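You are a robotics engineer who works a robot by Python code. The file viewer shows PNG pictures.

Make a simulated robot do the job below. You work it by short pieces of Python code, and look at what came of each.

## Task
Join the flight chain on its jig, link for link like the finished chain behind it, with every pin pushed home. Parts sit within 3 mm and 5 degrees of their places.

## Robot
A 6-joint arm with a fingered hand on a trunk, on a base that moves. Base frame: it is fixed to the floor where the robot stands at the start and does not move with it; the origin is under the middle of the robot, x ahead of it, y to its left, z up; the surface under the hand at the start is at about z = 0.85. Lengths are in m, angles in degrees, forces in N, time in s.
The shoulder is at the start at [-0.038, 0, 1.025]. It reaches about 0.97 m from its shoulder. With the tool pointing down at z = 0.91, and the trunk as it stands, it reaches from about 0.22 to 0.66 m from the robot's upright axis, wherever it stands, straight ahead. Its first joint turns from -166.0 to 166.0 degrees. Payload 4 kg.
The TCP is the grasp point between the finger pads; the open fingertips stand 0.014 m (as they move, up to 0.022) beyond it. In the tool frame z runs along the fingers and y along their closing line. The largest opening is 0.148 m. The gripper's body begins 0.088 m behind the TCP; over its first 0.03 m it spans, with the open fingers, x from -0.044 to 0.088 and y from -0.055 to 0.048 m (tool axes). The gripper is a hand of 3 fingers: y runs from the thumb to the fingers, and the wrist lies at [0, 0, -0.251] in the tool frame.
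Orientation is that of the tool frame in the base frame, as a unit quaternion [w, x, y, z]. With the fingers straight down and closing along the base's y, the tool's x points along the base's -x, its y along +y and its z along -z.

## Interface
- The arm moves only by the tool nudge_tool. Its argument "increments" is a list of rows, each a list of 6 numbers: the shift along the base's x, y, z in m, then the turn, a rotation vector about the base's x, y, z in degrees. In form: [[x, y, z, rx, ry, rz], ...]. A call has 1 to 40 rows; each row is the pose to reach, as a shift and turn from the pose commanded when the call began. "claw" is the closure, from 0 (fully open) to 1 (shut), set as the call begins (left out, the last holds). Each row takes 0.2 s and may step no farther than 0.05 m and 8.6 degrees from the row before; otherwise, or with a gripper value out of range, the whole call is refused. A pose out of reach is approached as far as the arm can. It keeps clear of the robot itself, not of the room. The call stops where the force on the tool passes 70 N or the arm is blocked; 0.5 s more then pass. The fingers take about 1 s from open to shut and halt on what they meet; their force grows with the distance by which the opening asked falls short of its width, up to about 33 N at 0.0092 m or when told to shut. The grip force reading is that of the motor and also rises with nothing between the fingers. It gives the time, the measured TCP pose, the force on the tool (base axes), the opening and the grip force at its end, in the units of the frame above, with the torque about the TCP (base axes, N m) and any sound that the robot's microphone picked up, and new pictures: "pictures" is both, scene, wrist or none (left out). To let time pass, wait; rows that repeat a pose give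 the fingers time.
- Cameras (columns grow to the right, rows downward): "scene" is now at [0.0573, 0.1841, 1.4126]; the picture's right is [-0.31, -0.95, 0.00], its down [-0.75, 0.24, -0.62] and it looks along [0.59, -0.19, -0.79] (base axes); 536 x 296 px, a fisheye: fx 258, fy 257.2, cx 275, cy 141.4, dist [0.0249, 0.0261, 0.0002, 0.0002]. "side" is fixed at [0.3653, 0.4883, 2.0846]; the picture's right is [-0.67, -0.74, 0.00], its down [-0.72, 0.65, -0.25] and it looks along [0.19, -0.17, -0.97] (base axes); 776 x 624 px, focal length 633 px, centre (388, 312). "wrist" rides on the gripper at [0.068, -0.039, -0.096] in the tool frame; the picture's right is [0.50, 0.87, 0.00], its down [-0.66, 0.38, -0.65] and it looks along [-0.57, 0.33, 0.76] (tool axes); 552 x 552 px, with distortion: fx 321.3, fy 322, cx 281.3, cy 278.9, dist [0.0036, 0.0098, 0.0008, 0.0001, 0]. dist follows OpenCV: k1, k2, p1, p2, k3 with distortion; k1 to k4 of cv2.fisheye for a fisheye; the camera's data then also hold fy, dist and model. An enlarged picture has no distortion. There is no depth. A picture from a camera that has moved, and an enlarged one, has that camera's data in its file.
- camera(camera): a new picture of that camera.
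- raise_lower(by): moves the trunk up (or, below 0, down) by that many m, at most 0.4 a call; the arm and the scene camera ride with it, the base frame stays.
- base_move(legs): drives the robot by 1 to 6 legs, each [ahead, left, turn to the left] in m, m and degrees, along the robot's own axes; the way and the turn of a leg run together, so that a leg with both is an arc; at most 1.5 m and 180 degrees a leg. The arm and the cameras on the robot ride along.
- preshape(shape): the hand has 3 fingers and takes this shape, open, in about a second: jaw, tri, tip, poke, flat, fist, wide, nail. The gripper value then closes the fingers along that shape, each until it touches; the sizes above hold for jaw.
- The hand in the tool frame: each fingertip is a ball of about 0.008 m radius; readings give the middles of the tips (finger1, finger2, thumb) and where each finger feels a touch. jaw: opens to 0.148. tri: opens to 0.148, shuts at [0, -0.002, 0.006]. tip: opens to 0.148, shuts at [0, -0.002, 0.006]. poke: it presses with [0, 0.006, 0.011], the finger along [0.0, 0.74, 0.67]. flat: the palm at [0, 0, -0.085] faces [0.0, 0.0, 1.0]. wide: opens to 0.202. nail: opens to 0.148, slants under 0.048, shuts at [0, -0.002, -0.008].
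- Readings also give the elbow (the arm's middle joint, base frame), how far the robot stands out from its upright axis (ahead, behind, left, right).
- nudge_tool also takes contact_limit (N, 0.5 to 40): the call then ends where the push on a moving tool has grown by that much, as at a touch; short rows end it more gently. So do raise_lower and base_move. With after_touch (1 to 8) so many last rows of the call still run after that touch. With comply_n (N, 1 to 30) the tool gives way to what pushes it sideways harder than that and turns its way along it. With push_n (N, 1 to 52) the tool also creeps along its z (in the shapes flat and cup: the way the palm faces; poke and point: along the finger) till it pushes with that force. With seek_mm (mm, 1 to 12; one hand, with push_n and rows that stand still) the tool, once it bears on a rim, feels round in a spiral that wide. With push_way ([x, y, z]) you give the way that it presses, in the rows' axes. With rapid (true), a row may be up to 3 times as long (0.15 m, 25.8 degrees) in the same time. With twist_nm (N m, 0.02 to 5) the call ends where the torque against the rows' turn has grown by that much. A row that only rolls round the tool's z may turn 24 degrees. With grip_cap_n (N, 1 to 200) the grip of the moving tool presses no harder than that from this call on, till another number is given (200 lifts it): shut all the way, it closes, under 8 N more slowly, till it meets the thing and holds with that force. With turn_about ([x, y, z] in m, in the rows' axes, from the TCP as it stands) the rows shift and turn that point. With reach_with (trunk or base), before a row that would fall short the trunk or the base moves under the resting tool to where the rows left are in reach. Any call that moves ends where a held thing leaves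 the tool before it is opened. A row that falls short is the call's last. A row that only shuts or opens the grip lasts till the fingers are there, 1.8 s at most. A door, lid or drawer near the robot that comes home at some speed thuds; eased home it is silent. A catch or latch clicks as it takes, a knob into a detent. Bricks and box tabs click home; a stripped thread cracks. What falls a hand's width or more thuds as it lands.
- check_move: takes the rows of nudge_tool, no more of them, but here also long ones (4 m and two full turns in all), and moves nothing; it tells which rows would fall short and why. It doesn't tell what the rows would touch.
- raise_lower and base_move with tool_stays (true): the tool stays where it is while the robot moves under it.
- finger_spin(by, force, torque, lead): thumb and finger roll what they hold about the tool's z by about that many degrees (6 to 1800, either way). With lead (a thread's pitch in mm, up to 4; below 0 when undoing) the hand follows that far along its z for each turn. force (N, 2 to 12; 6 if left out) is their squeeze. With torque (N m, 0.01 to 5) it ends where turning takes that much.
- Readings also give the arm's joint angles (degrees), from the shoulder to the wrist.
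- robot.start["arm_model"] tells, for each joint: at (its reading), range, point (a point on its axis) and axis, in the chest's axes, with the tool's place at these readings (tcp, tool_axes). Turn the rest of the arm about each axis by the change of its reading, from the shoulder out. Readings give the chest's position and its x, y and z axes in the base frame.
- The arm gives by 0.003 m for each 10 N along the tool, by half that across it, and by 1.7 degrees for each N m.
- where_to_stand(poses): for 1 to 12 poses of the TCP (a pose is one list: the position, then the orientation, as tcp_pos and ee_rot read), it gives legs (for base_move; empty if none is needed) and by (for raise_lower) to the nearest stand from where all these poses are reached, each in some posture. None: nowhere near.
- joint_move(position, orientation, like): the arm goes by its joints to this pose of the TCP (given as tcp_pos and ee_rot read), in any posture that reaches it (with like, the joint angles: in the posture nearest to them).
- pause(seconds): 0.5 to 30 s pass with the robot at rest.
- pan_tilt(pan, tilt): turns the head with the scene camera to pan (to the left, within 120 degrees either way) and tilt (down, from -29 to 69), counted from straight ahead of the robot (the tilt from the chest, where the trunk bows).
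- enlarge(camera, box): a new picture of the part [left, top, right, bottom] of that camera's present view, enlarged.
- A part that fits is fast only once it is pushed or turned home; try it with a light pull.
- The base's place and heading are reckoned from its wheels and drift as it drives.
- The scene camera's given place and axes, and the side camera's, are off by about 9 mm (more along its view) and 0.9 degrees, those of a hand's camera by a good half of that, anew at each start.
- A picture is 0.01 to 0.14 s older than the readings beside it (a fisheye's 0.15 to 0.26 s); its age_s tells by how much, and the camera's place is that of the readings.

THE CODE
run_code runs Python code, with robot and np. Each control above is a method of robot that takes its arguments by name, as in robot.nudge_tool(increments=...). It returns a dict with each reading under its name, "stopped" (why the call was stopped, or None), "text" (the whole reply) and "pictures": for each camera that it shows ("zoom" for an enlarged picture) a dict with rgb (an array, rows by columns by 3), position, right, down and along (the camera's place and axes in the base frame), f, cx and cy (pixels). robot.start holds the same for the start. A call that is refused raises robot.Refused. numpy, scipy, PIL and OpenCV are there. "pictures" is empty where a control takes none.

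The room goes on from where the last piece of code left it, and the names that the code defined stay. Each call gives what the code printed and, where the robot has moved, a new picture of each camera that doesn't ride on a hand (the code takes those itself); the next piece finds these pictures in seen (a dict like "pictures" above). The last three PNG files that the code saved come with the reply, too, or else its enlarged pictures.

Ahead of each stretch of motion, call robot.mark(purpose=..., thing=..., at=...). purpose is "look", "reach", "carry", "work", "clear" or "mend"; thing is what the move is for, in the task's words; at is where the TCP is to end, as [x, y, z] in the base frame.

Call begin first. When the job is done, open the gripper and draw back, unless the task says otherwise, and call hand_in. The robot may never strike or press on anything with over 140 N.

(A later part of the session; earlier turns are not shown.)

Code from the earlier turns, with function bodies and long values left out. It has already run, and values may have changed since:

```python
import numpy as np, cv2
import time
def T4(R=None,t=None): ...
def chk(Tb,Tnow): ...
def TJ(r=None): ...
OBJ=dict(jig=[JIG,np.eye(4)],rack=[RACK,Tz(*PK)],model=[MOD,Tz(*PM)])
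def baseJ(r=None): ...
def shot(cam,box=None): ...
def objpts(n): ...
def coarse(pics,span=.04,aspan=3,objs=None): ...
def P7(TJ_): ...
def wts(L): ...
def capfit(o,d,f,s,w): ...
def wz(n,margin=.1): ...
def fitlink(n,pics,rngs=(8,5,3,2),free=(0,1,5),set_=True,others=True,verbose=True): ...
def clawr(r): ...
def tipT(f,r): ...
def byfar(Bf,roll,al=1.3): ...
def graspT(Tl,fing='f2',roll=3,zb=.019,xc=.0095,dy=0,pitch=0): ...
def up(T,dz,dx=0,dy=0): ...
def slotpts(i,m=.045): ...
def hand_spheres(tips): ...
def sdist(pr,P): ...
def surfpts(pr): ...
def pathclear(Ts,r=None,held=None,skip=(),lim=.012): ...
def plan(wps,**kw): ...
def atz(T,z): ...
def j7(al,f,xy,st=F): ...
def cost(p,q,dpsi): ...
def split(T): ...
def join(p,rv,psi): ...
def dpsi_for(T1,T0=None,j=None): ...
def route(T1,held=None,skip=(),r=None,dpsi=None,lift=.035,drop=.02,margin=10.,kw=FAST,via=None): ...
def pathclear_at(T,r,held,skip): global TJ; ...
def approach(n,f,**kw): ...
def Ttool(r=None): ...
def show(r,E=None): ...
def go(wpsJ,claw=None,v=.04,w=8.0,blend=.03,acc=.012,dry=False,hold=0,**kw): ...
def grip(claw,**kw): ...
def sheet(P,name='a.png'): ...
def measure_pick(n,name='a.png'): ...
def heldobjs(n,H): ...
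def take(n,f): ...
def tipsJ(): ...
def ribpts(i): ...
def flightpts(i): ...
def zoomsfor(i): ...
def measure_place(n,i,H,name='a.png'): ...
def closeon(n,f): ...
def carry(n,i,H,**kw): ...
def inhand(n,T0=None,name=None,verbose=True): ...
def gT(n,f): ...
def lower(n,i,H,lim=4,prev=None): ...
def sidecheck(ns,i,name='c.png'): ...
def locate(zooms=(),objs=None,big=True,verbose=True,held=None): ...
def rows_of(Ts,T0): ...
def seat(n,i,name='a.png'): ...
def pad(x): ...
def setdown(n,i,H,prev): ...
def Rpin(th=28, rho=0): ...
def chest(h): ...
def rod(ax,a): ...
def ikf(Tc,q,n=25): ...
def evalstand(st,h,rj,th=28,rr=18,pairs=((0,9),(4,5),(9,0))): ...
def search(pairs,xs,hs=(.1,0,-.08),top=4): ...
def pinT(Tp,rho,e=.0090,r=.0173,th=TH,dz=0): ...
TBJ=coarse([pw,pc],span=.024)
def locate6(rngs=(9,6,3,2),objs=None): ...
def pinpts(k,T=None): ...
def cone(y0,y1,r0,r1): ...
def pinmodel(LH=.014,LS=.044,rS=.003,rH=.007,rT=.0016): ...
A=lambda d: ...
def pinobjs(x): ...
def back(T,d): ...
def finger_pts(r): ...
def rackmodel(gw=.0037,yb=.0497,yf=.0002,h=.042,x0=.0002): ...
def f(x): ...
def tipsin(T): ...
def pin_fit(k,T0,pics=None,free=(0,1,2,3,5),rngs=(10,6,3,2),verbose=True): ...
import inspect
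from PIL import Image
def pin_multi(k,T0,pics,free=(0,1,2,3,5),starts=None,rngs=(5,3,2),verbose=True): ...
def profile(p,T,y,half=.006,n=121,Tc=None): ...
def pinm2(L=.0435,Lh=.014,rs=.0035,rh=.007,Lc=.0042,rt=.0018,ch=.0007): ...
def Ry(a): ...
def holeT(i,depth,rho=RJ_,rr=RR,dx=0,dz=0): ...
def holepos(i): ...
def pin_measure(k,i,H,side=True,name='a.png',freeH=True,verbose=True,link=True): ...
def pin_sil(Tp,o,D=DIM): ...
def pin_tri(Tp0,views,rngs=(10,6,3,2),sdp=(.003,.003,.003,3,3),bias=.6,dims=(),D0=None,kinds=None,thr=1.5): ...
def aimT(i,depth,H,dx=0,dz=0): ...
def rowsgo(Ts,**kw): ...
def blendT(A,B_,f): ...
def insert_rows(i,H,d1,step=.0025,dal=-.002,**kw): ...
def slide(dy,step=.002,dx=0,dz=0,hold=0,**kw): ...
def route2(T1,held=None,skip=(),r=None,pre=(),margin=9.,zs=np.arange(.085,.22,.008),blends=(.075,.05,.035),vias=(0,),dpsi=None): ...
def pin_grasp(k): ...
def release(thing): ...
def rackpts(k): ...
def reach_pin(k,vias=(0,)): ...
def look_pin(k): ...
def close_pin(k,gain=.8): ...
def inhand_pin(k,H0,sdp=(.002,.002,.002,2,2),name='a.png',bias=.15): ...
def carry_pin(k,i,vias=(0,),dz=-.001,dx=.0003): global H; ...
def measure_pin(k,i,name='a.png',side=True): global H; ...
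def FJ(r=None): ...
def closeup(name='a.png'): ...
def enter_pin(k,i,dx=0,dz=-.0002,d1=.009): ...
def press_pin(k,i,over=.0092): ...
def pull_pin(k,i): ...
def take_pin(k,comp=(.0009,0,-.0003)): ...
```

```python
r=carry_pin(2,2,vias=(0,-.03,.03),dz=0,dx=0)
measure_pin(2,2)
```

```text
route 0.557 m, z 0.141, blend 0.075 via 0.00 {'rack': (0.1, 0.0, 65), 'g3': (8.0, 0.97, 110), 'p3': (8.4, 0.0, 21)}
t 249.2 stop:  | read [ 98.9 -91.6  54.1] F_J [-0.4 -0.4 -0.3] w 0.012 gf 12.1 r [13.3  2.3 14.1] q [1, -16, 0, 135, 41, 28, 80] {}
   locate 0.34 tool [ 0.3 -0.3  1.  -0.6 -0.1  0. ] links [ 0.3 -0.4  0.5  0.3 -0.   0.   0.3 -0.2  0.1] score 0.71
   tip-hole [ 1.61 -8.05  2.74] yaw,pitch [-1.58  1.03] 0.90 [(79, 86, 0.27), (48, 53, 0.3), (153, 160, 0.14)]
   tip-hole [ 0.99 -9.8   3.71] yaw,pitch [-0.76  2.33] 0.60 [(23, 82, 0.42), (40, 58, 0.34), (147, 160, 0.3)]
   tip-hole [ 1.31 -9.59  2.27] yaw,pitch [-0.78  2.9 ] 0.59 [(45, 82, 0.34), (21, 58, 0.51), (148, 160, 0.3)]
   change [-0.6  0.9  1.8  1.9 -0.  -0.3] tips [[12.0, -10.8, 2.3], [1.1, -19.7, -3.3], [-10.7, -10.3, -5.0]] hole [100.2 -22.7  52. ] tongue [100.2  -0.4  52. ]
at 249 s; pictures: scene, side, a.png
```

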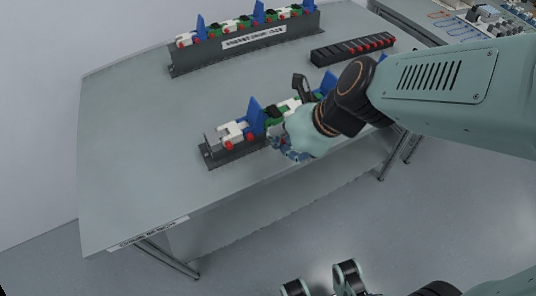

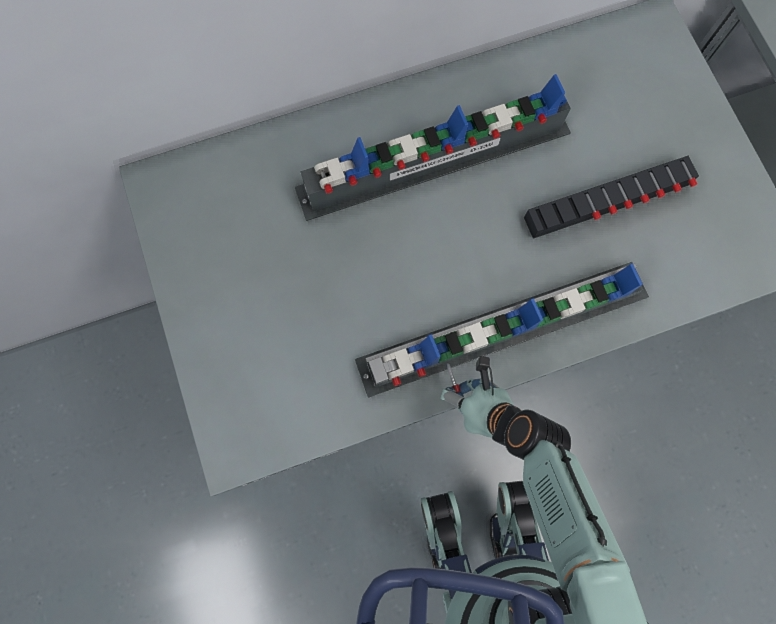

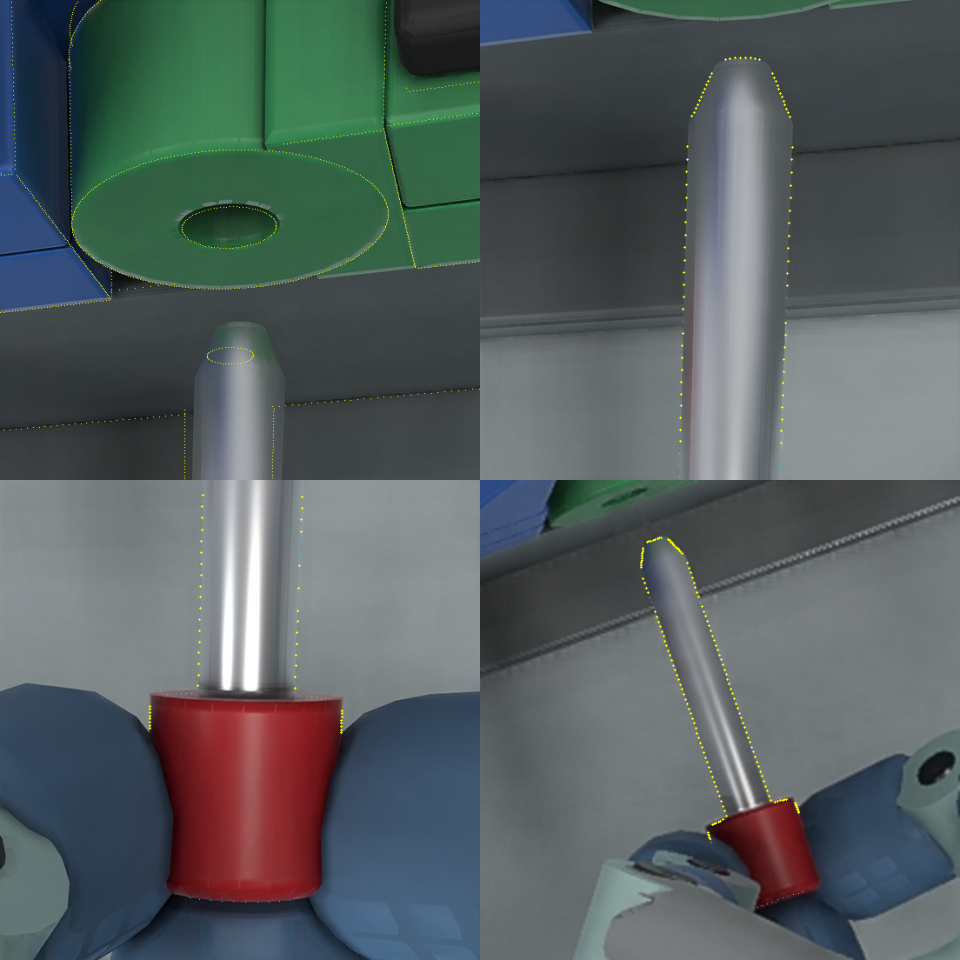

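```python
def drive_pin(k,i,**kw):
    r=enter_pin(k,i,**kw); Image.fromarray(shot('wrist',[212,20,392,200])['rgb']).save('b.png')
    if r['stopped'] or np.linalg.norm(FJ())>3: print('   entry not clean'); return False
    r=press_pin(k,i)
    if r['stopped'] or 'snap' not in str(r.get('heard')): closeup(); print('   no snap yet'); return False
    pull_pin(k,i); return True
drive_pin(2,2)
```

```text
t 251.2 stop:  | read [100.6 -74.5  51.1] F_J [ 0.6  0.2 -0.5] w 0.0121 gf 13.8 r [13.3  1.9 14.1] q [1, -13, 0, 131, 40, 30, 80] {}
t 255.2 stop:  | read [ 98.6 -36.8  52.3] F_J [ -0.5 -14.3   2.2] w 0.0131 gf 14.0 r [12.5  3.5 13. ] q [0, -7, 0, 125, 37, 31, 83] {'heard': 'snap'}
   !! reading differs from the aim [100.6 -32.3  51.3]
t 256.6 stop:  | read [100.  -41.5  52.4] F_J [ 2.   3.8 -0.2] w 0.0123 gf 14.2 r [12.8  2.1 13.8] q [0, -8, 0, 126, 38, 30, 83] {}
at 257 s; pictures: scene, side, b.png, a.png
```

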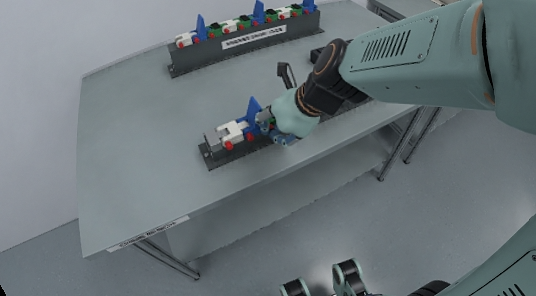

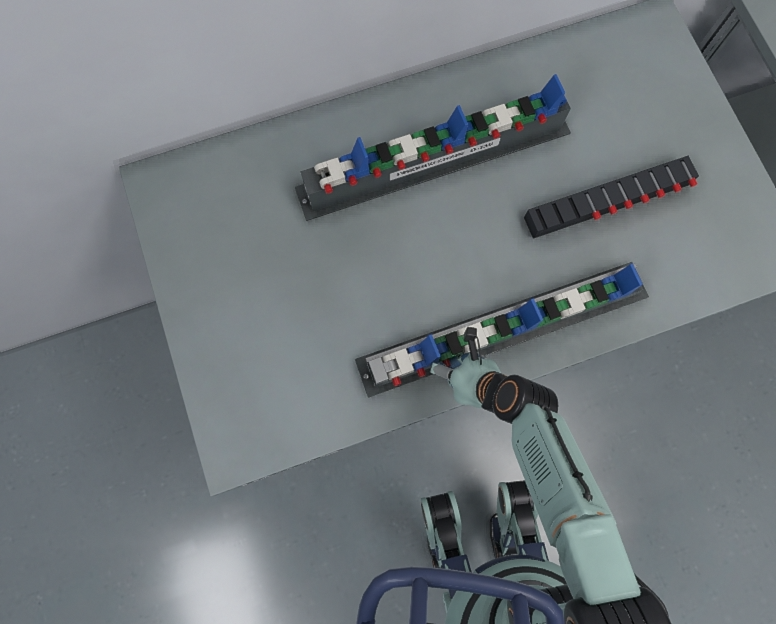

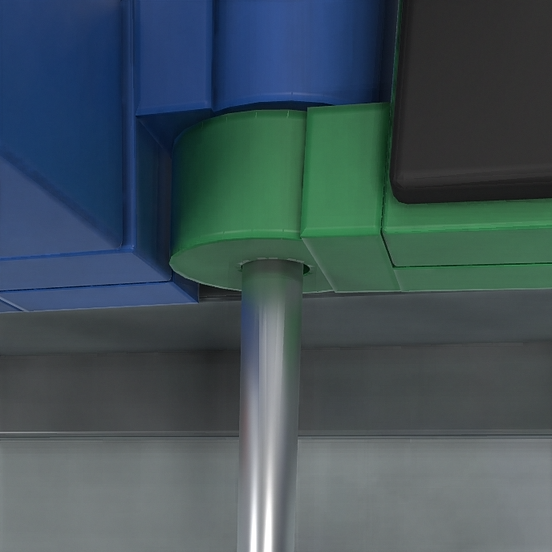

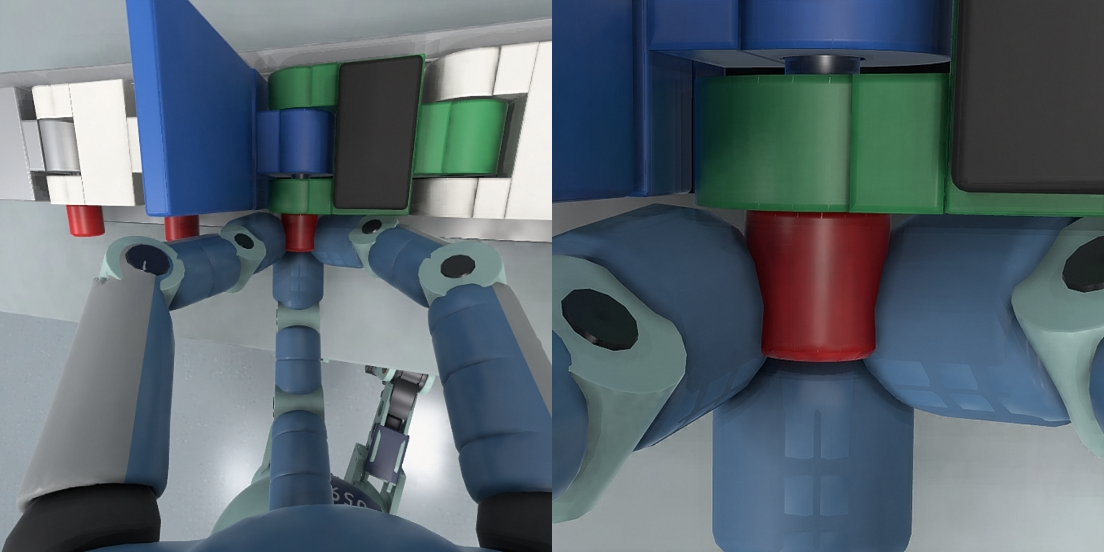

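```python
release('pin 3, seated')
reach_pin(3,vias=(0,.03,-.03)); look_pin(3)
for k in range(4,8): print(k,chk(TBJ@pin_grasp(k),Ttool())[:200])
```

```text
t 258.8 stop:  | read [ 99.5 -54.1  56.5] F_J [-1.1  0.2 -0.7] w 0.0238 gf 0.0 r [19.7 19.6 19.6] q [0, -10, 0, 128, 38, 31, 83] {}
   route 0.571 m, z 0.149, blend 0.035 via 0.00 {'b1': (6.6, 0.08, 65), 'w3': (7.1, 0.0, 19), 'b3': (9.8, 0.48, 43), 'g3': (6.8, 0.0, 21)}
t 262.2 stop:  | read [488.4 126.7  64.3] F_J [ 0.1  0.6 -0.1] w 0.0241 gf 0.1 r [19.7 19.6 19.6] q [24, 28, 0, 70, 11, 38, 76] {}
   starts [(0.687, [-0.7, 1.0, -0.6]), (0.679, [-0.6, 1.0, -0.6]), (0.636, [-0.1, 1.2, -0.9]), (0.623, [-0.1, 1.1, -0.8]), (0.436, [5.0, 1.1, -0.8]), (0.381, [0.3, -3.1, -1.6])]
   located: shift [-0.23  1.14 -0.6 ] score 0.67 [(679, 735, 0.39), (668, 746, 0.29)]
   pin [-0.06 -0.13  0.  ] [(156, 164, 0.27)] score 0.70 tips [[8.2, -20.5, 29.4], [-3.4, -46.3, 10.7], [-24.2, -20.4, 18.5]]
4 every row is in reach
5 every row is in reach
6 every row is in reach
7 every row is in reach
at 262 s; pictures: scene, side, a.png
```

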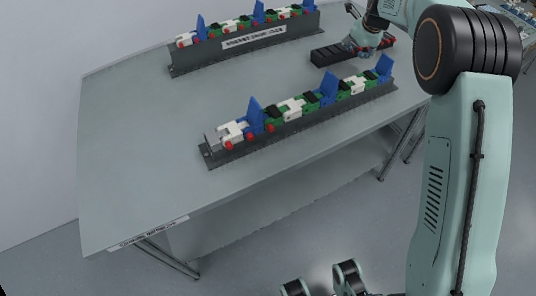

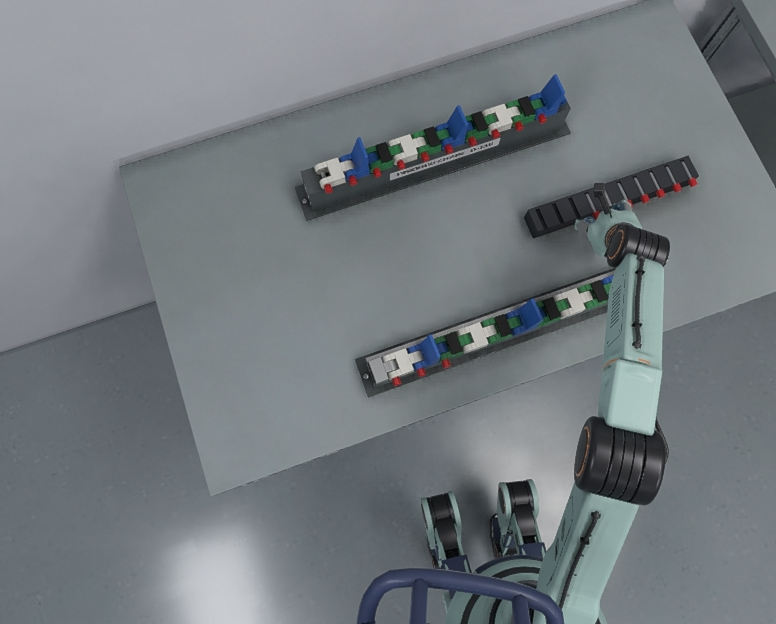

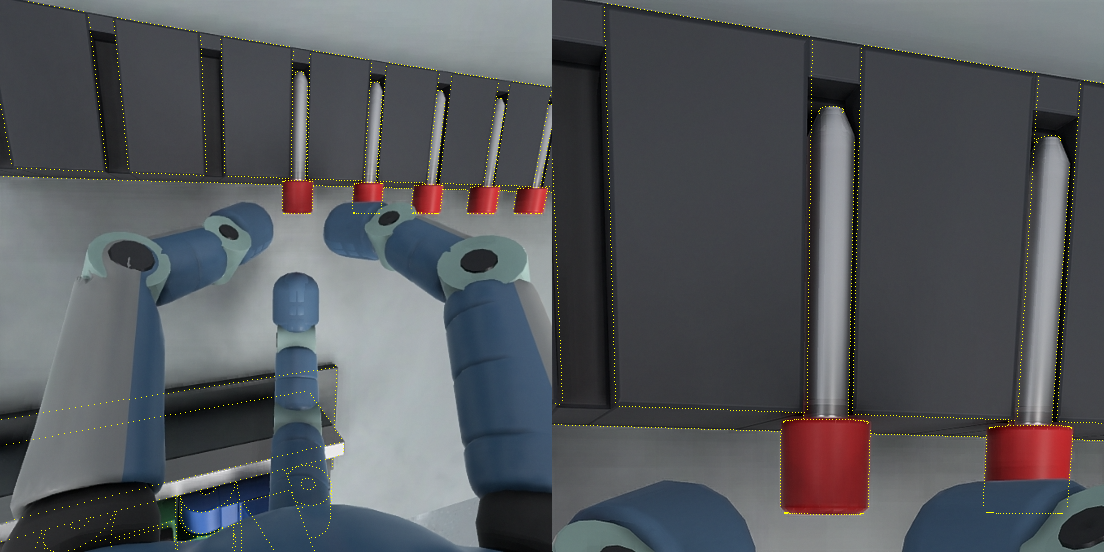

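```python
def fetch(k,comp=(.0005,-.0003,0)):
    r=take_pin(k,comp=comp)
    if r['grasp_force']>10 and .009<r['grip_width']<.0135:
        carry_pin(k,k,vias=(0,-.03,.03),dz=-.0007,dx=0); measure_pin(k,k)
    else: print('   grip not as expected')
fetch(3)
```

```text
t 263.9 stop:  | read [497.5 138.3  43. ] F_J [0.1 0.3 0.1] w 0.0241 gf 0.1 r [19.7 19.6 19.6] q [24, 31, 0, 68, 10, 36, 77] {}
   locate 0.70 tips [[16.7, -9.4, 8.0], [4.9, -35.0, -10.9], [-15.6, -8.9, -2.9]]
   centring [-0.6  0.  -1.4]
t 264.9 stop:  | read [495.7 137.5  41. ] F_J [-0.2  0.3  0.1] w 0.0109 gf 4.2 r [16.5  8.4 16.3] q [24, 31, 0, 69, 11, 36, 77] {}
t 265.4 stop:  | read [495.5 137.5  40.9] F_J [-0.7  0.1 -0.2] w 0.0111 gf 9.8 r [14.2  1.5 13.6] q [24, 31, 0, 69, 11, 36, 77] {}
t 265.9 stop:  | read [495.5 137.5  40.9] F_J [-1.3  0.1  0.3] w 0.0102 gf 9.6 r [14.2  1.5 12.8] q [24, 31, 0, 69, 11, 36, 77] {}
t 266.4 stop:  | read [495.5 137.5  40.9] F_J [-1.5  0.3  0.2] w 0.0102 gf 10.4 r [14.2  1.5 12.8] q [24, 31, 0, 69, 11, 36, 77] {}
   touch [[0.0098, 0.0041, 0.0047], [0.0041, -0.0018, 0.0048], [0.0023, -0.0089, 0.0048]]
   locate 0.69 tips [[12.1, -13.9, 3.7], [-0.8, -20.8, -2.2], [-10.9, -13.1, -3.7]]
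   route 0.545 m, z 0.141, blend 0.075 via 0.00 {'jig': (11.7, 0.99, 108), 'rack': (2.7, 0.0, 88), 'w3': (8.0, 0.95, 110), 'p4': (8.3, 0.0, 21)}
t 269.9 stop:  | read [150.2 -93.2  52.5] F_J [-0.5 -0.3 -0.2] w 0.0098 gf 14.0 r [14.   1.5 12.8] q [12, -14, 0, 134, 48, 35, 66] {}
   locate 0.72 tool [-0.2  0.1 -0.1 -0.1 -0.  -0. ] links [-0.1  0.1  0.2 -0.1  0.  -0.  -0.2 -0.1  0.1] score 0.70
   tip-hole [-0.25 -8.58 -1.31] yaw,pitch [ 0.65 -3.15] 0.63 [(28, 86, 0.27), (31, 52, 0.36), (159, 160, 0.2)]
   tip-hole [-0.01 -8.43 -2.39] yaw,pitch [ 0.56 -3.07] 0.61 [(30, 86, 0.52), (17, 52, 0.18), (159, 160, 0.19)]
   tip-hole [ 0.09 -8.02 -3.62] yaw,pitch [ 1.14 -1.  ] 0.60 [(24, 86, 0.28), (14, 52, 0.1), (160, 160, 0.11)]
   change [-0.7  1.   1.5 -2.9  0.  -1. ] tips [[12.2, -12.0, 0.6], [0.2, -18.6, -2.5], [-10.0, -12.4, -6.6]] hole [150.  -22.6  52. ] tongue [150.   -0.3  52. ]
at 270 s; pictures: scene, side, b.png, a.png
```

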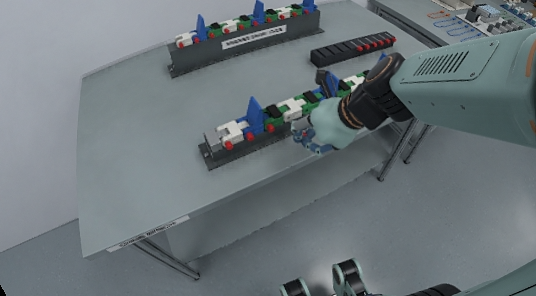

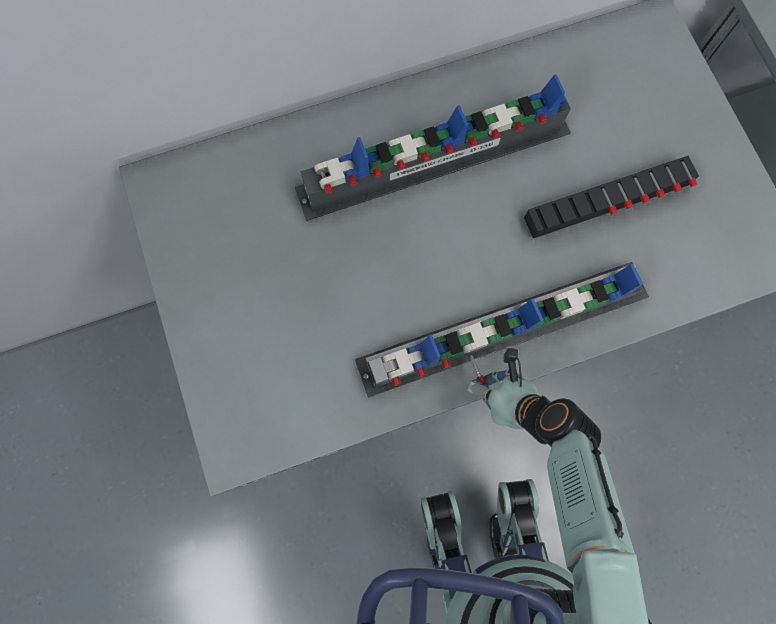

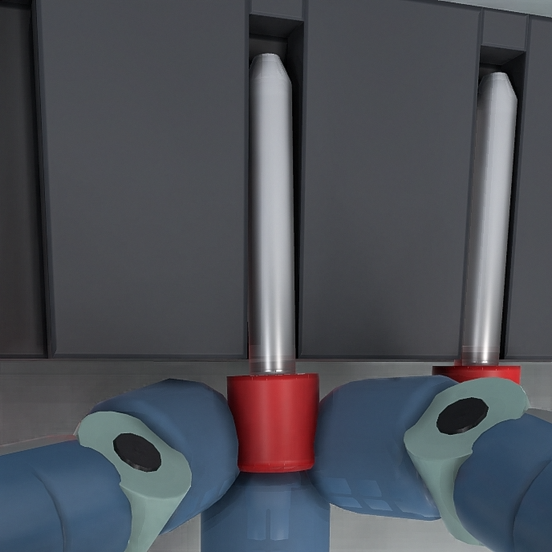

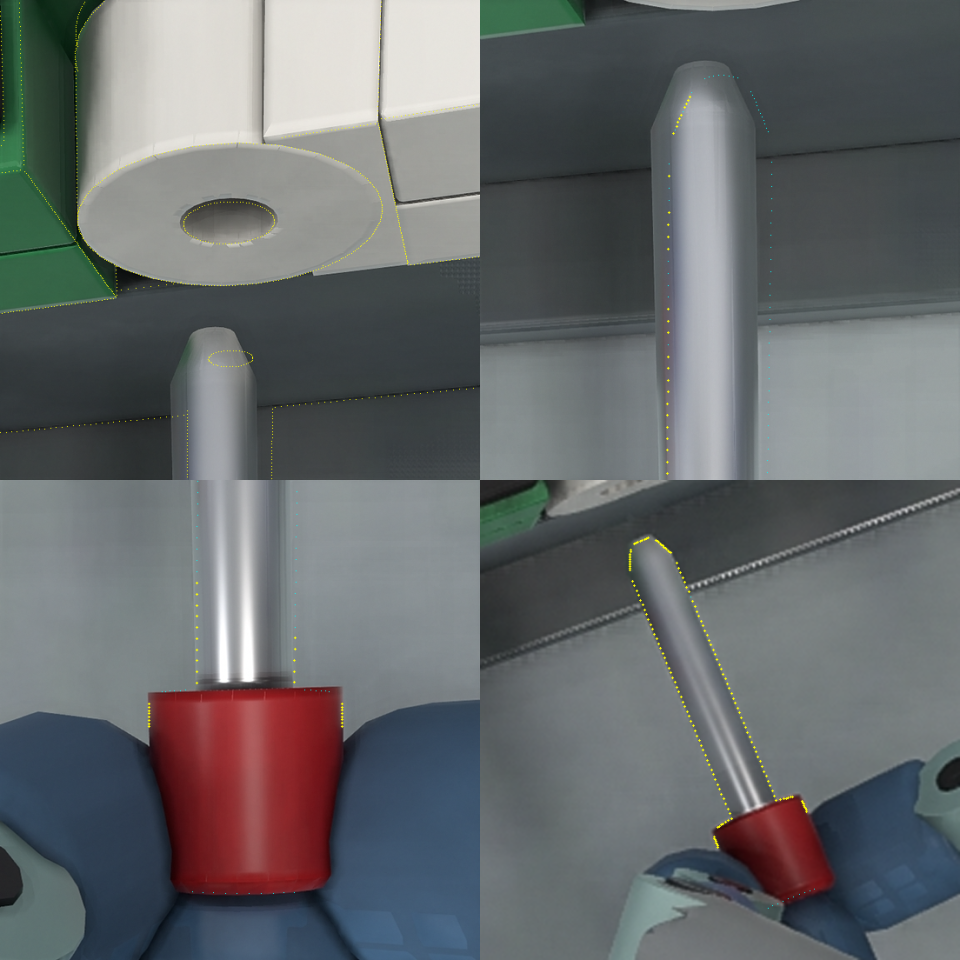

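```python
src=inspect.getsource(measure_pin)
old_=src[src.index("    for dx,dy,dz in [(0,0,0)"):src.index("    sc_,T,info,ims,sd=max")]
new_='''    for dy,dx,yw in [(dy,dx,yw) for dy in(.0007,0,.0016,-.001) for dx in (0,-.0008,.0008) for yw in (0,1.3,-1.3,2.6,-2.6)]:
        T=pin_tri(Tp@T4(t=(0,0,0))@T4(Tp[:3,:3].T@Rot.from_euler('z',yw,degrees=True).as_matrix()@Tp[:3,:3],Tp[:3,:3].T@np.array([dx,dy,0])),V,bias=.15,rngs=(12,8,5,3,2)); res.append((pin_tri.score,T,pin_tri.info,pin_tri.ims,pin_tri.sd))
        if max(q[0] for q in res)>.82: break
'''
exec(src.replace(old_,new_))
t0=time.time(); measure_pin(3,3); print(time.time()-t0)
```

```text
locate 0.72 tool [-0.1  0.  -0.1  0.1 -0.  -0. ] links [-0.  0.  0. -0.  0. -0. -0.  0. -0.] score 0.70
   tip-hole [-1.   -8.4   1.26] yaw,pitch [ 1.64 -0.11] 0.96 [(84, 84, 0.15), (54, 54, 0.13), (155, 160, 0.08)]
   tip-hole [-0.37 -8.5  -0.75] yaw,pitch [ 0.81 -2.52] 0.63 [(25, 84, 0.49), (34, 54, 0.3), (160, 160, 0.17)]
   change [-0.1  0.1  0.2  2.  -0.   2.5] tips [[11.8, -12.6, 0.8], [-0.5, -18.8, -2.1], [-10.4, -12.3, -6.3]] hole [150.  -22.6  52. ] tongue [150.   -0.3  52. ]
15.614208698272705
at 270 s; pictures: a.png
```

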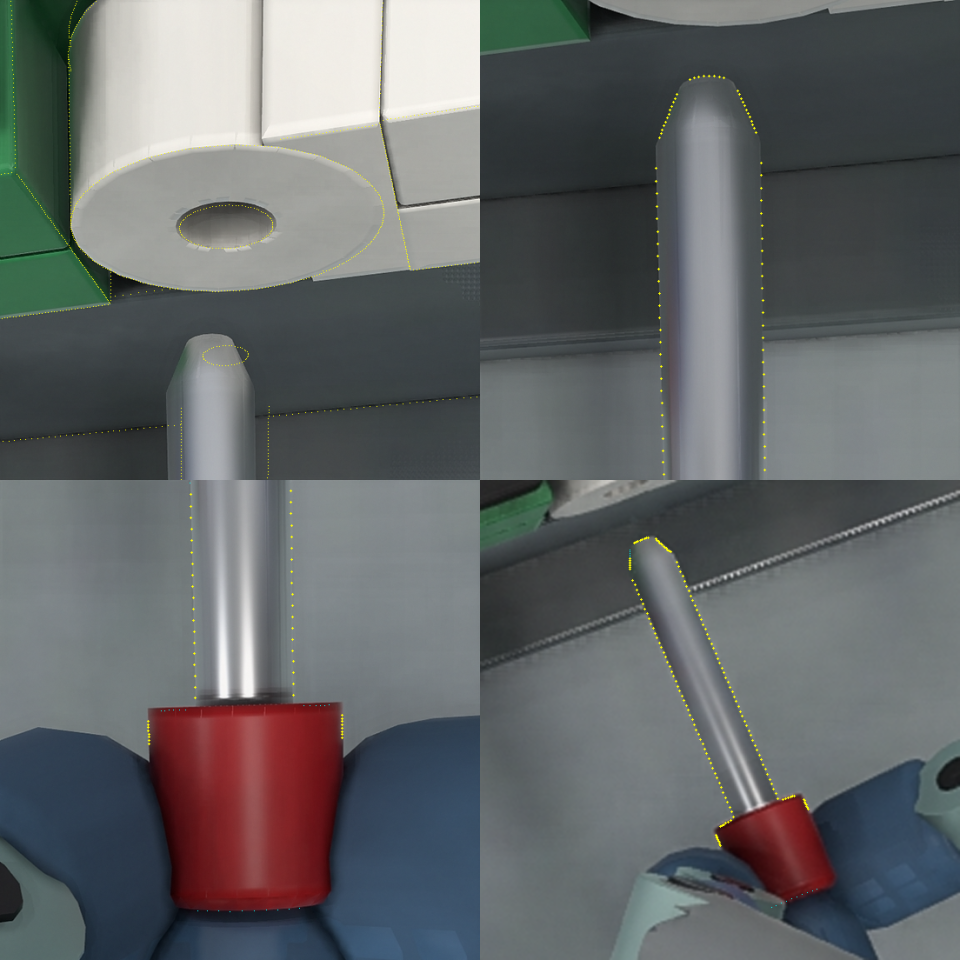

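```python
drive_pin(3,3,dx=.0002)
```

```text
t 272.0 stop:  | read [147.9 -75.1  51.6] F_J [ 0.2  0.2 -0.3] w 0.01 gf 14.2 r [14.   0.6 12.8] q [10, -12, 0, 131, 46, 33, 70] {}
t 276.3 stop:  | read [148.5 -38.6  52.4] F_J [ -0.8 -17.3   0.5] w 0.0108 gf 13.4 r [13.9  0.9 11.4] q [7, -7, 0, 125, 43, 32, 74] {'heard': 'snap'}
   !! reading differs from the aim [148.8 -33.9  50.5]
t 278.2 stop:  | read [148.2 -43.5  52.1] F_J [ 1.3  2.7 -0.1] w 0.0098 gf 14.0 r [14.9  1.5 12.8] q [8, -8, 0, 126, 44, 32, 73] {}
at 278 s; pictures: scene, side, b.png, a.png
```

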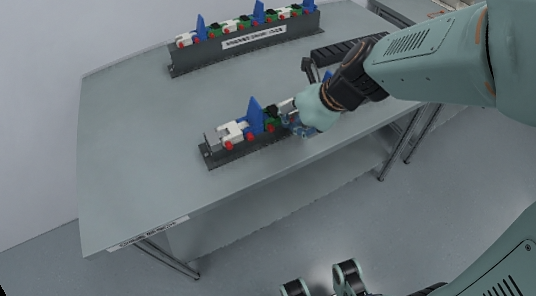

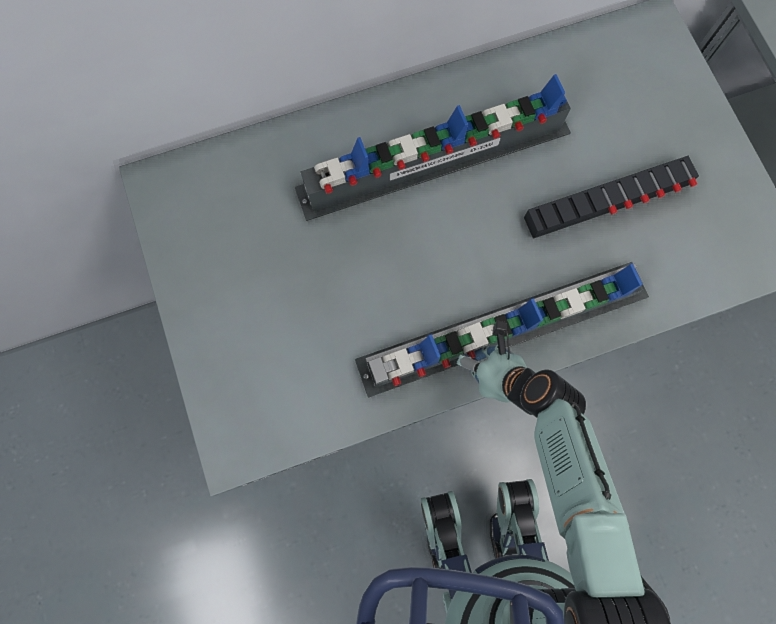

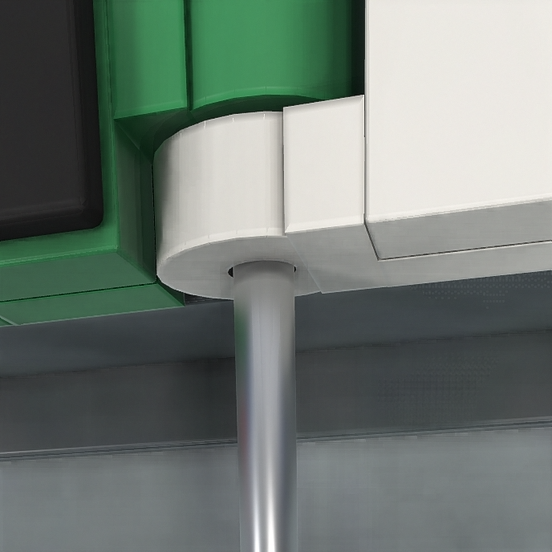

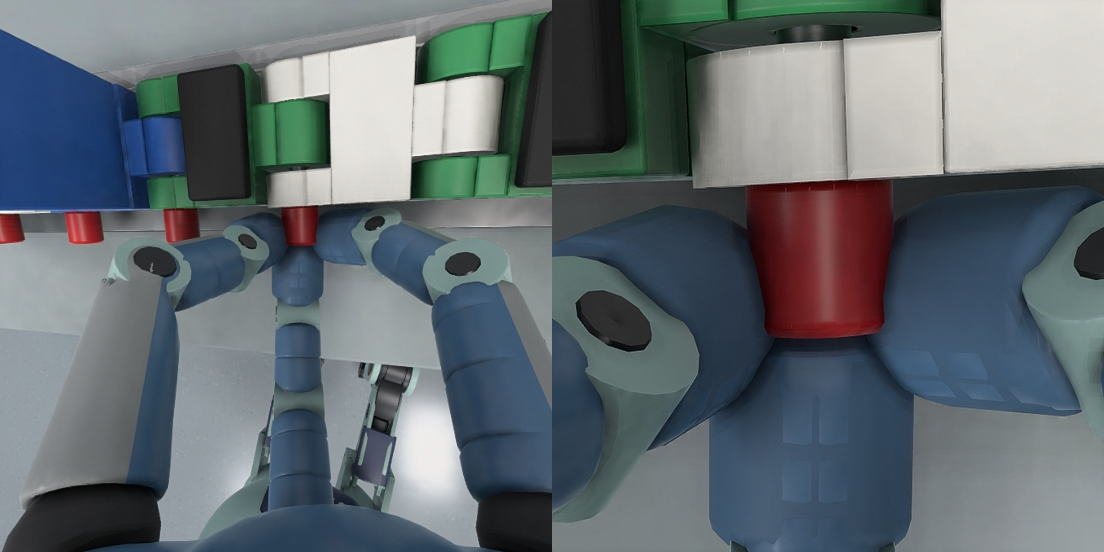

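```python
def close_pin(k,gain=.6):
    Tg=pin_grasp(k); A=TJ(); d=Tg[:3,3]-A[:3,3]; d[1]=min(d[1],0); B_=T4(t=d*gain)@A; print('   centring',(d*1000).round(1))
    r=rowsgo([B_]*5,claw=1.0,grip_cap_n=14)
    for _ in range(3):
        if r['grasp_force']>8 and np.hypot(*r['fingertips'][1][:2])<.005: break
        r=show(robot.pause(seconds=.5),Ttool())
    return r
def fetch(k,comp=(.0003,0,-.0003)):
    r=take_pin(k,comp=comp)
    if r['grasp_force']>8 and .009<r['grip_width']<.0135:
        carry_pin(k,k,vias=(0,-.03,.03),dz=-.001,dx=0); measure_pin(k,k)
    else: print('   grip not as expected')
release('pin 4, seated')
reach_pin(4,vias=(0,.03,-.03)); look_pin(4)
for k in range(7,10): print(k,chk(TBJ@pin_grasp(k),Ttool())[:300])
```

```text
t 280.1 stop:  | read [148.4 -54.8  57.3] F_J [-0.2 -0.4 -0.1] w 0.0226 gf 0.1 r [20.1 19.2 19.7] q [9, -10, 0, 128, 44, 33, 73] {}
   route 0.536 m, z 0.149, blend 0.075 via 0.00 {'w3': (9.9, 0.0, 65), 'b3': (9.5, 0.41, 43), 'g3': (10.0, 0.0, 65)}
t 283.5 stop:  | read [524.3 128.8  65.1] F_J [ 0.4 -0.7  0.7] w 0.0226 gf 0.1 r [20.1 19.2 19.7] q [27, 32, 0, 64, 13, 40, 73] {}
   starts [(0.715, [0.5, 2.5, -0.8]), (0.697, [0.4, 2.4, -0.8]), (0.692, [-0.2, 2.2, -0.3]), (0.686, [-0.1, 2.3, -0.4]), (0.657, [0.7, 2.4, -0.8]), (0.406, [0.6, -1.6, -1.1])]
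   located: shift [ 0.1   2.33 -0.47] score 0.69 [(686, 726, 0.36), (706, 724, 0.36)]
   pin [-0.07 -0.11  0.  ] [(157, 164, 0.37)] score 0.68 tips [[8.9, -19.4, 29.7], [-3.2, -44.8, 11.2], [-24.1, -19.6, 18.7]]
7 every row is in reach
8 would fall short: row 1 (row 1: the arm is stretched; short by 0.036 m and 0.0 degrees; the last pose is in reach with the trunk moved by 0.2 m; with reach_with the robot looks for a place from which the rows are in reach)
9 would fall short: row 1 (row 1: the arm is stretched; short by 0.071 m and 0.0 degrees; no clear posture reaches the last pose from here; it does with the base 0.071 m ahead and -0.071 to the left and the trunk moved by 0.15; with reach_with the robot looks for a place from which the rows are in rea
at 283 s; pictures: scene, side, a.png
```

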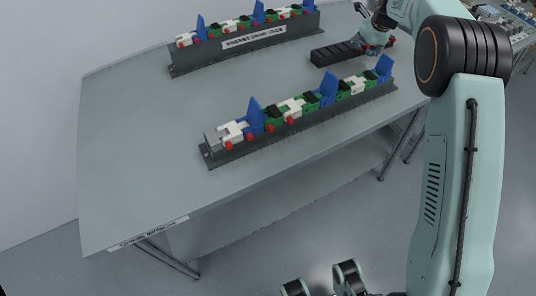

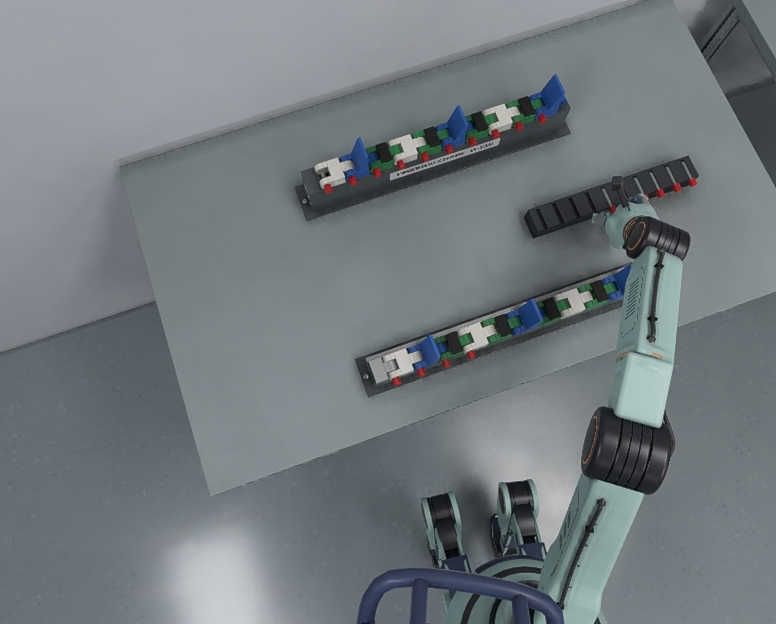

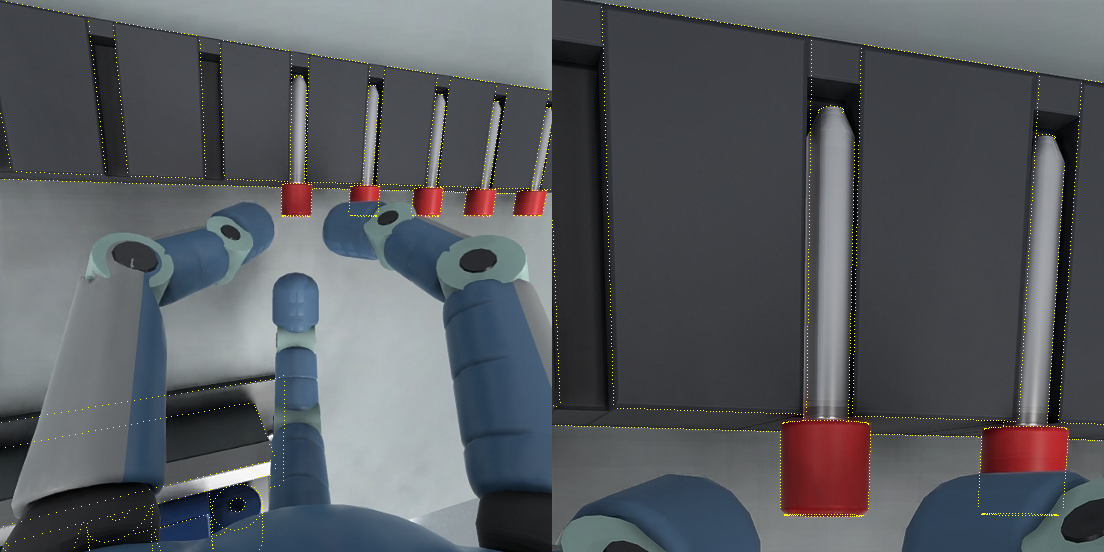

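```python
fetch(4)
```

```text
t 285.1 stop:  | read [533.2 138.7  41.7] F_J [-0.6  0.1 -0.5] w 0.0226 gf 0.1 r [20.1 19.2 19.7] q [27, 36, 0, 61, 13, 40, 74] {}
   locate 0.75 tips [[17.2, -9.1, 6.5], [4.8, -34.4, -11.9], [-15.8, -9.0, -4.4]]
   centring [-0.7  0.   0.1]
t 287.0 stop:  | read [532.6 138.8  42. ] F_J [-0.2 -0.   0. ] w 0.012 gf 9.9 r [13.8  1.5 15.1] q [27, 35, 0, 61, 13, 40, 74] {}
   touch [[0.0087, 0.0033, 0.0058], [0.0026, -0.0013, 0.0052], [0.0033, -0.0097, 0.0053]]
   locate 0.78 tips [[11.8, -12.6, 4.7], [0.6, -20.0, -1.4], [-12.2, -10.6, -3.0]]
   route 0.522 m, z 0.133, blend 0.075 via 0.03 {'jig': (11.2, 0.99, 108), 'rack': (0.2, 0.0, 65), 'b3': (10.8, 0.63, 65), 'g2': (8.0, 0.96, 114), 'p5': (8.1, 0.0, 21)}
t 290.4 stop:  | read [198.5 -92.1  49.7] F_J [-1.2  0.3  0.3] w 0.012 gf 10.9 r [13.2  1.5 15.1] q [21, -10, 0, 130, 50, 41, 57] {}
   locate 0.31 tool [ 0.1  0.1 -0.3 -0.  -0.  -0. ] links [ 0.3  0.1  1.2  0.1  0.   0.   0.1 -0.2 -0.1] score 0.68
   tip-hole [-0.38 -9.05  0.5 ] yaw,pitch [-0.39  1.44] 0.92 [(79, 86, 0.15), (49, 54, 0.17), (154, 160, 0.09)]
   change [-0.4  0.9  0.4  1.6 -0.   0.3] tips [[12.0, -11.6, 2.7], [0.9, -19.4, -2.0], [-11.8, -9.9, -3.8]] hole [199.9 -22.   52. ] tongue [200.3   0.1  52. ]
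at 290 s; pictures: scene, side, b.png, a.png
```

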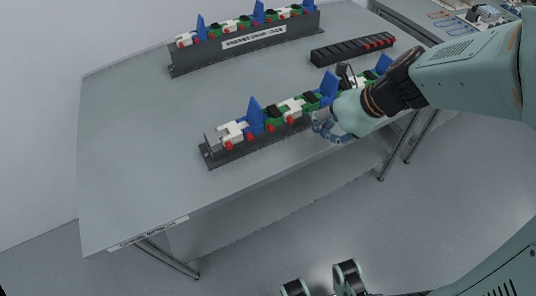

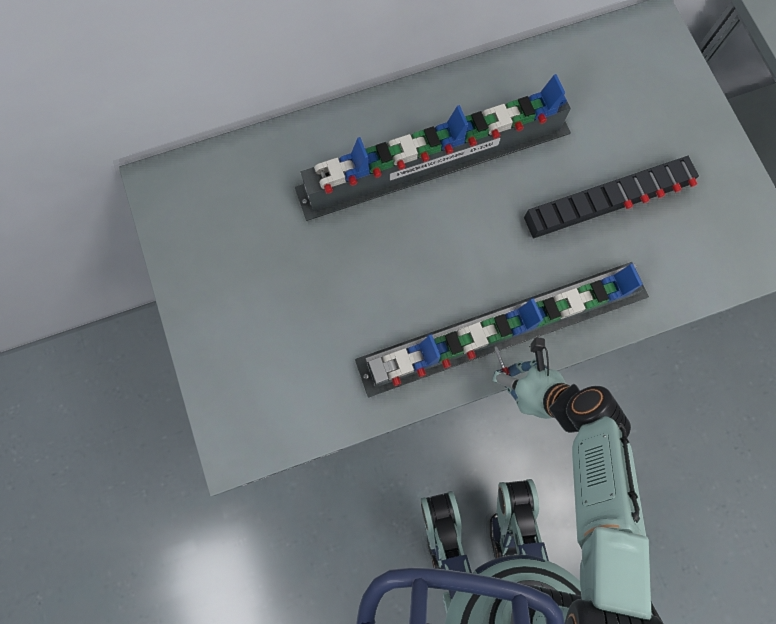

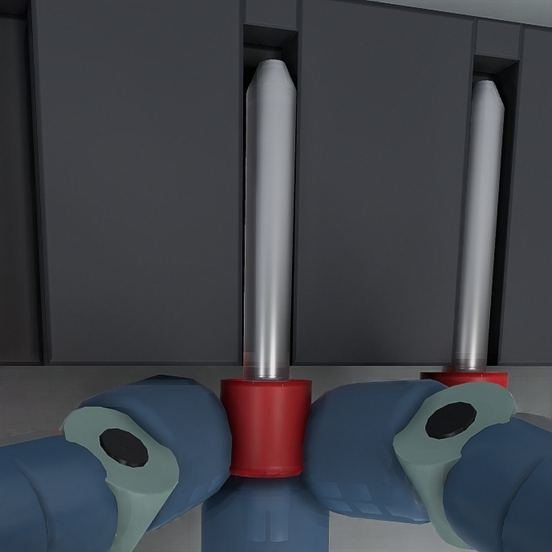

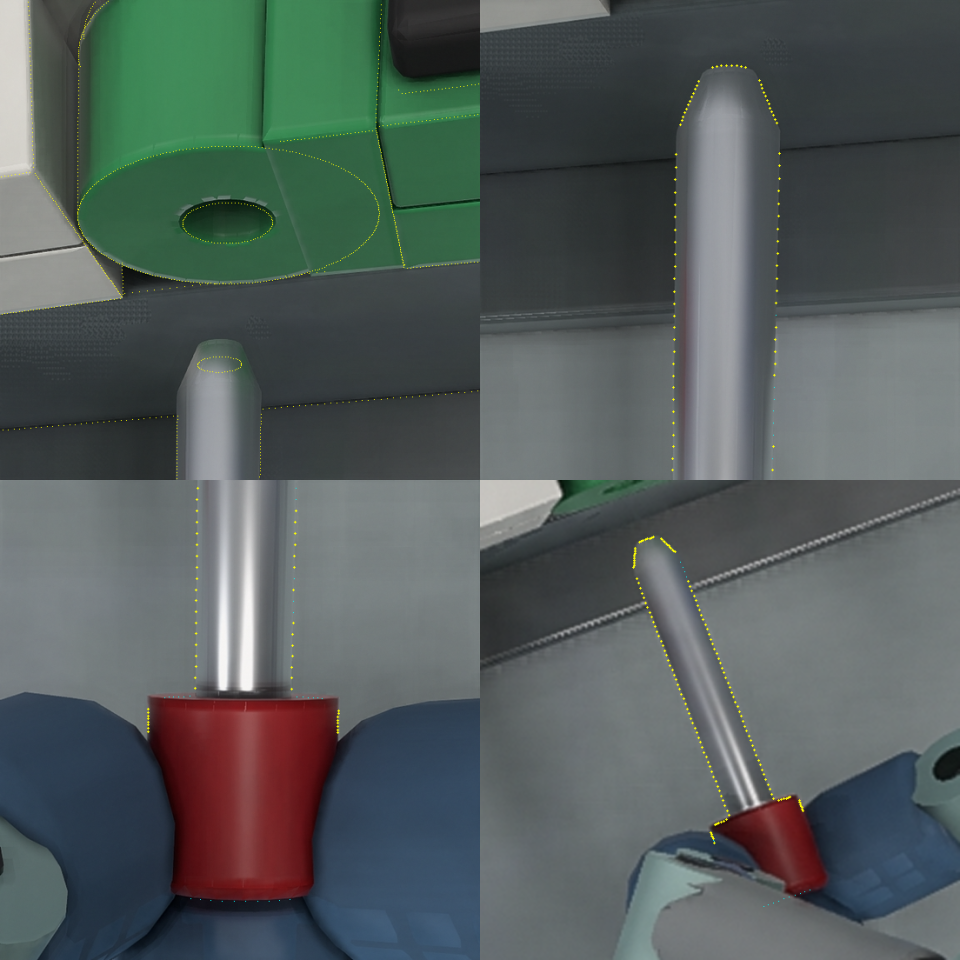

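```python
drive_pin(4,4,dx=.0003)
```

```text
t 292.4 stop:  | read [199.9 -74.4  53.7] F_J [0.4 0.5 0.7] w 0.012 gf 9.9 r [13.2  1.5 15.1] q [19, -8, 0, 126, 46, 41, 62] {}
t 296.4 stop:  | read [200.  -37.7  54.4] F_J [ -0.5 -17.4   1.7] w 0.0132 gf 13.9 r [13.5  3.8 11.6] q [16, -3, 0, 120, 44, 40, 67] {'heard': 'snap'}
   !! reading differs from the aim [200.9 -32.2  52.8]
t 298.2 stop:  | read [200.  -42.6  54.1] F_J [ 1.   4.3 -0.3] w 0.0119 gf 14.4 r [13.1  1.  13.9] q [16, -4, 0, 121, 45, 40, 66] {}
at 298 s; pictures: scene, side, b.png, a.png
```

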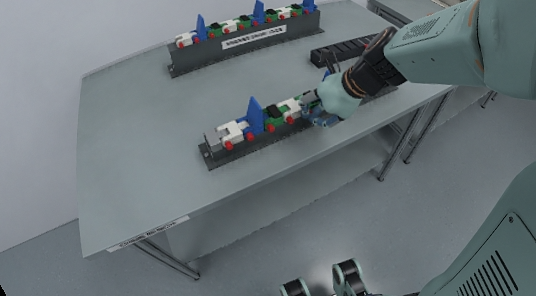

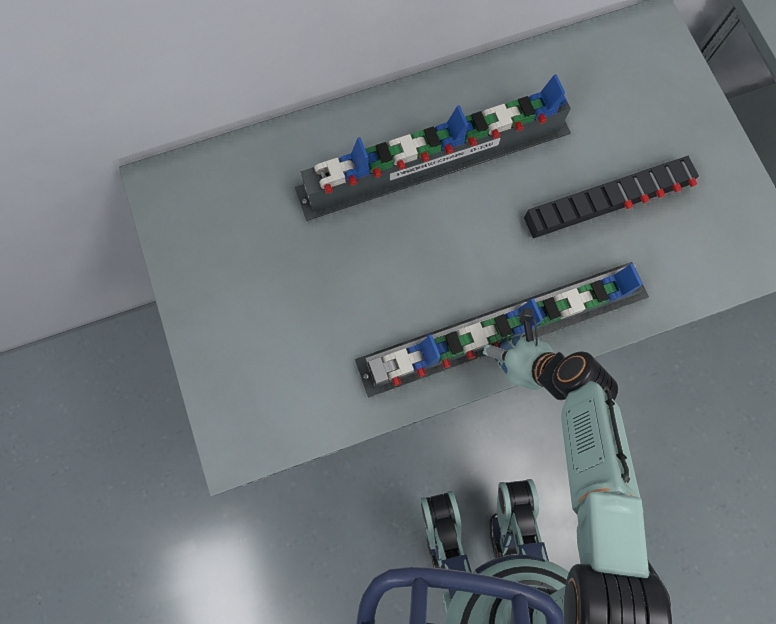

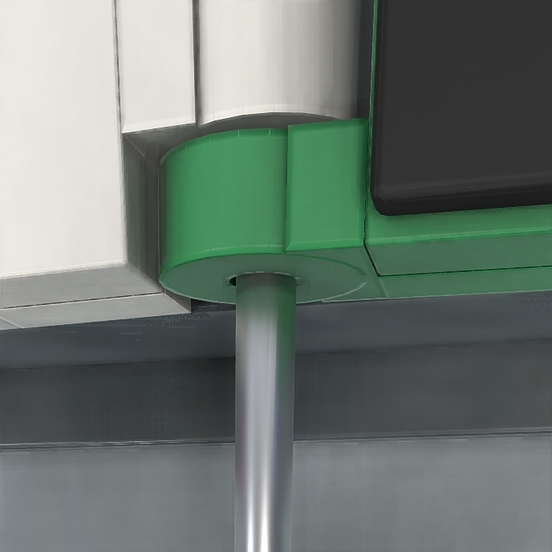

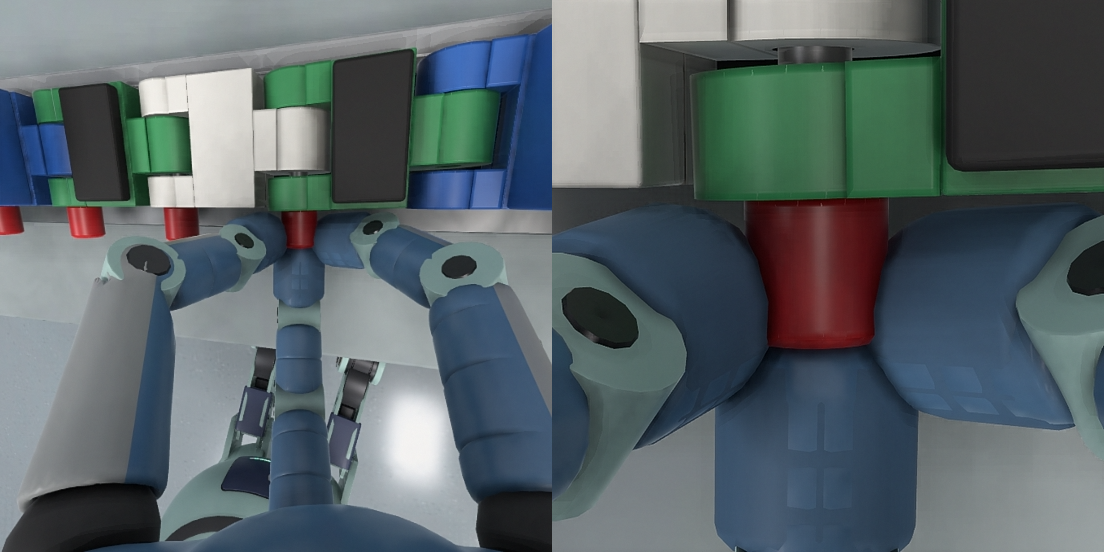

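```python
print(baseJ())
```

```text
[ 0.1049 -0.4734 79.7801]
at 298 s; pictures: none, as the robot has not moved
```

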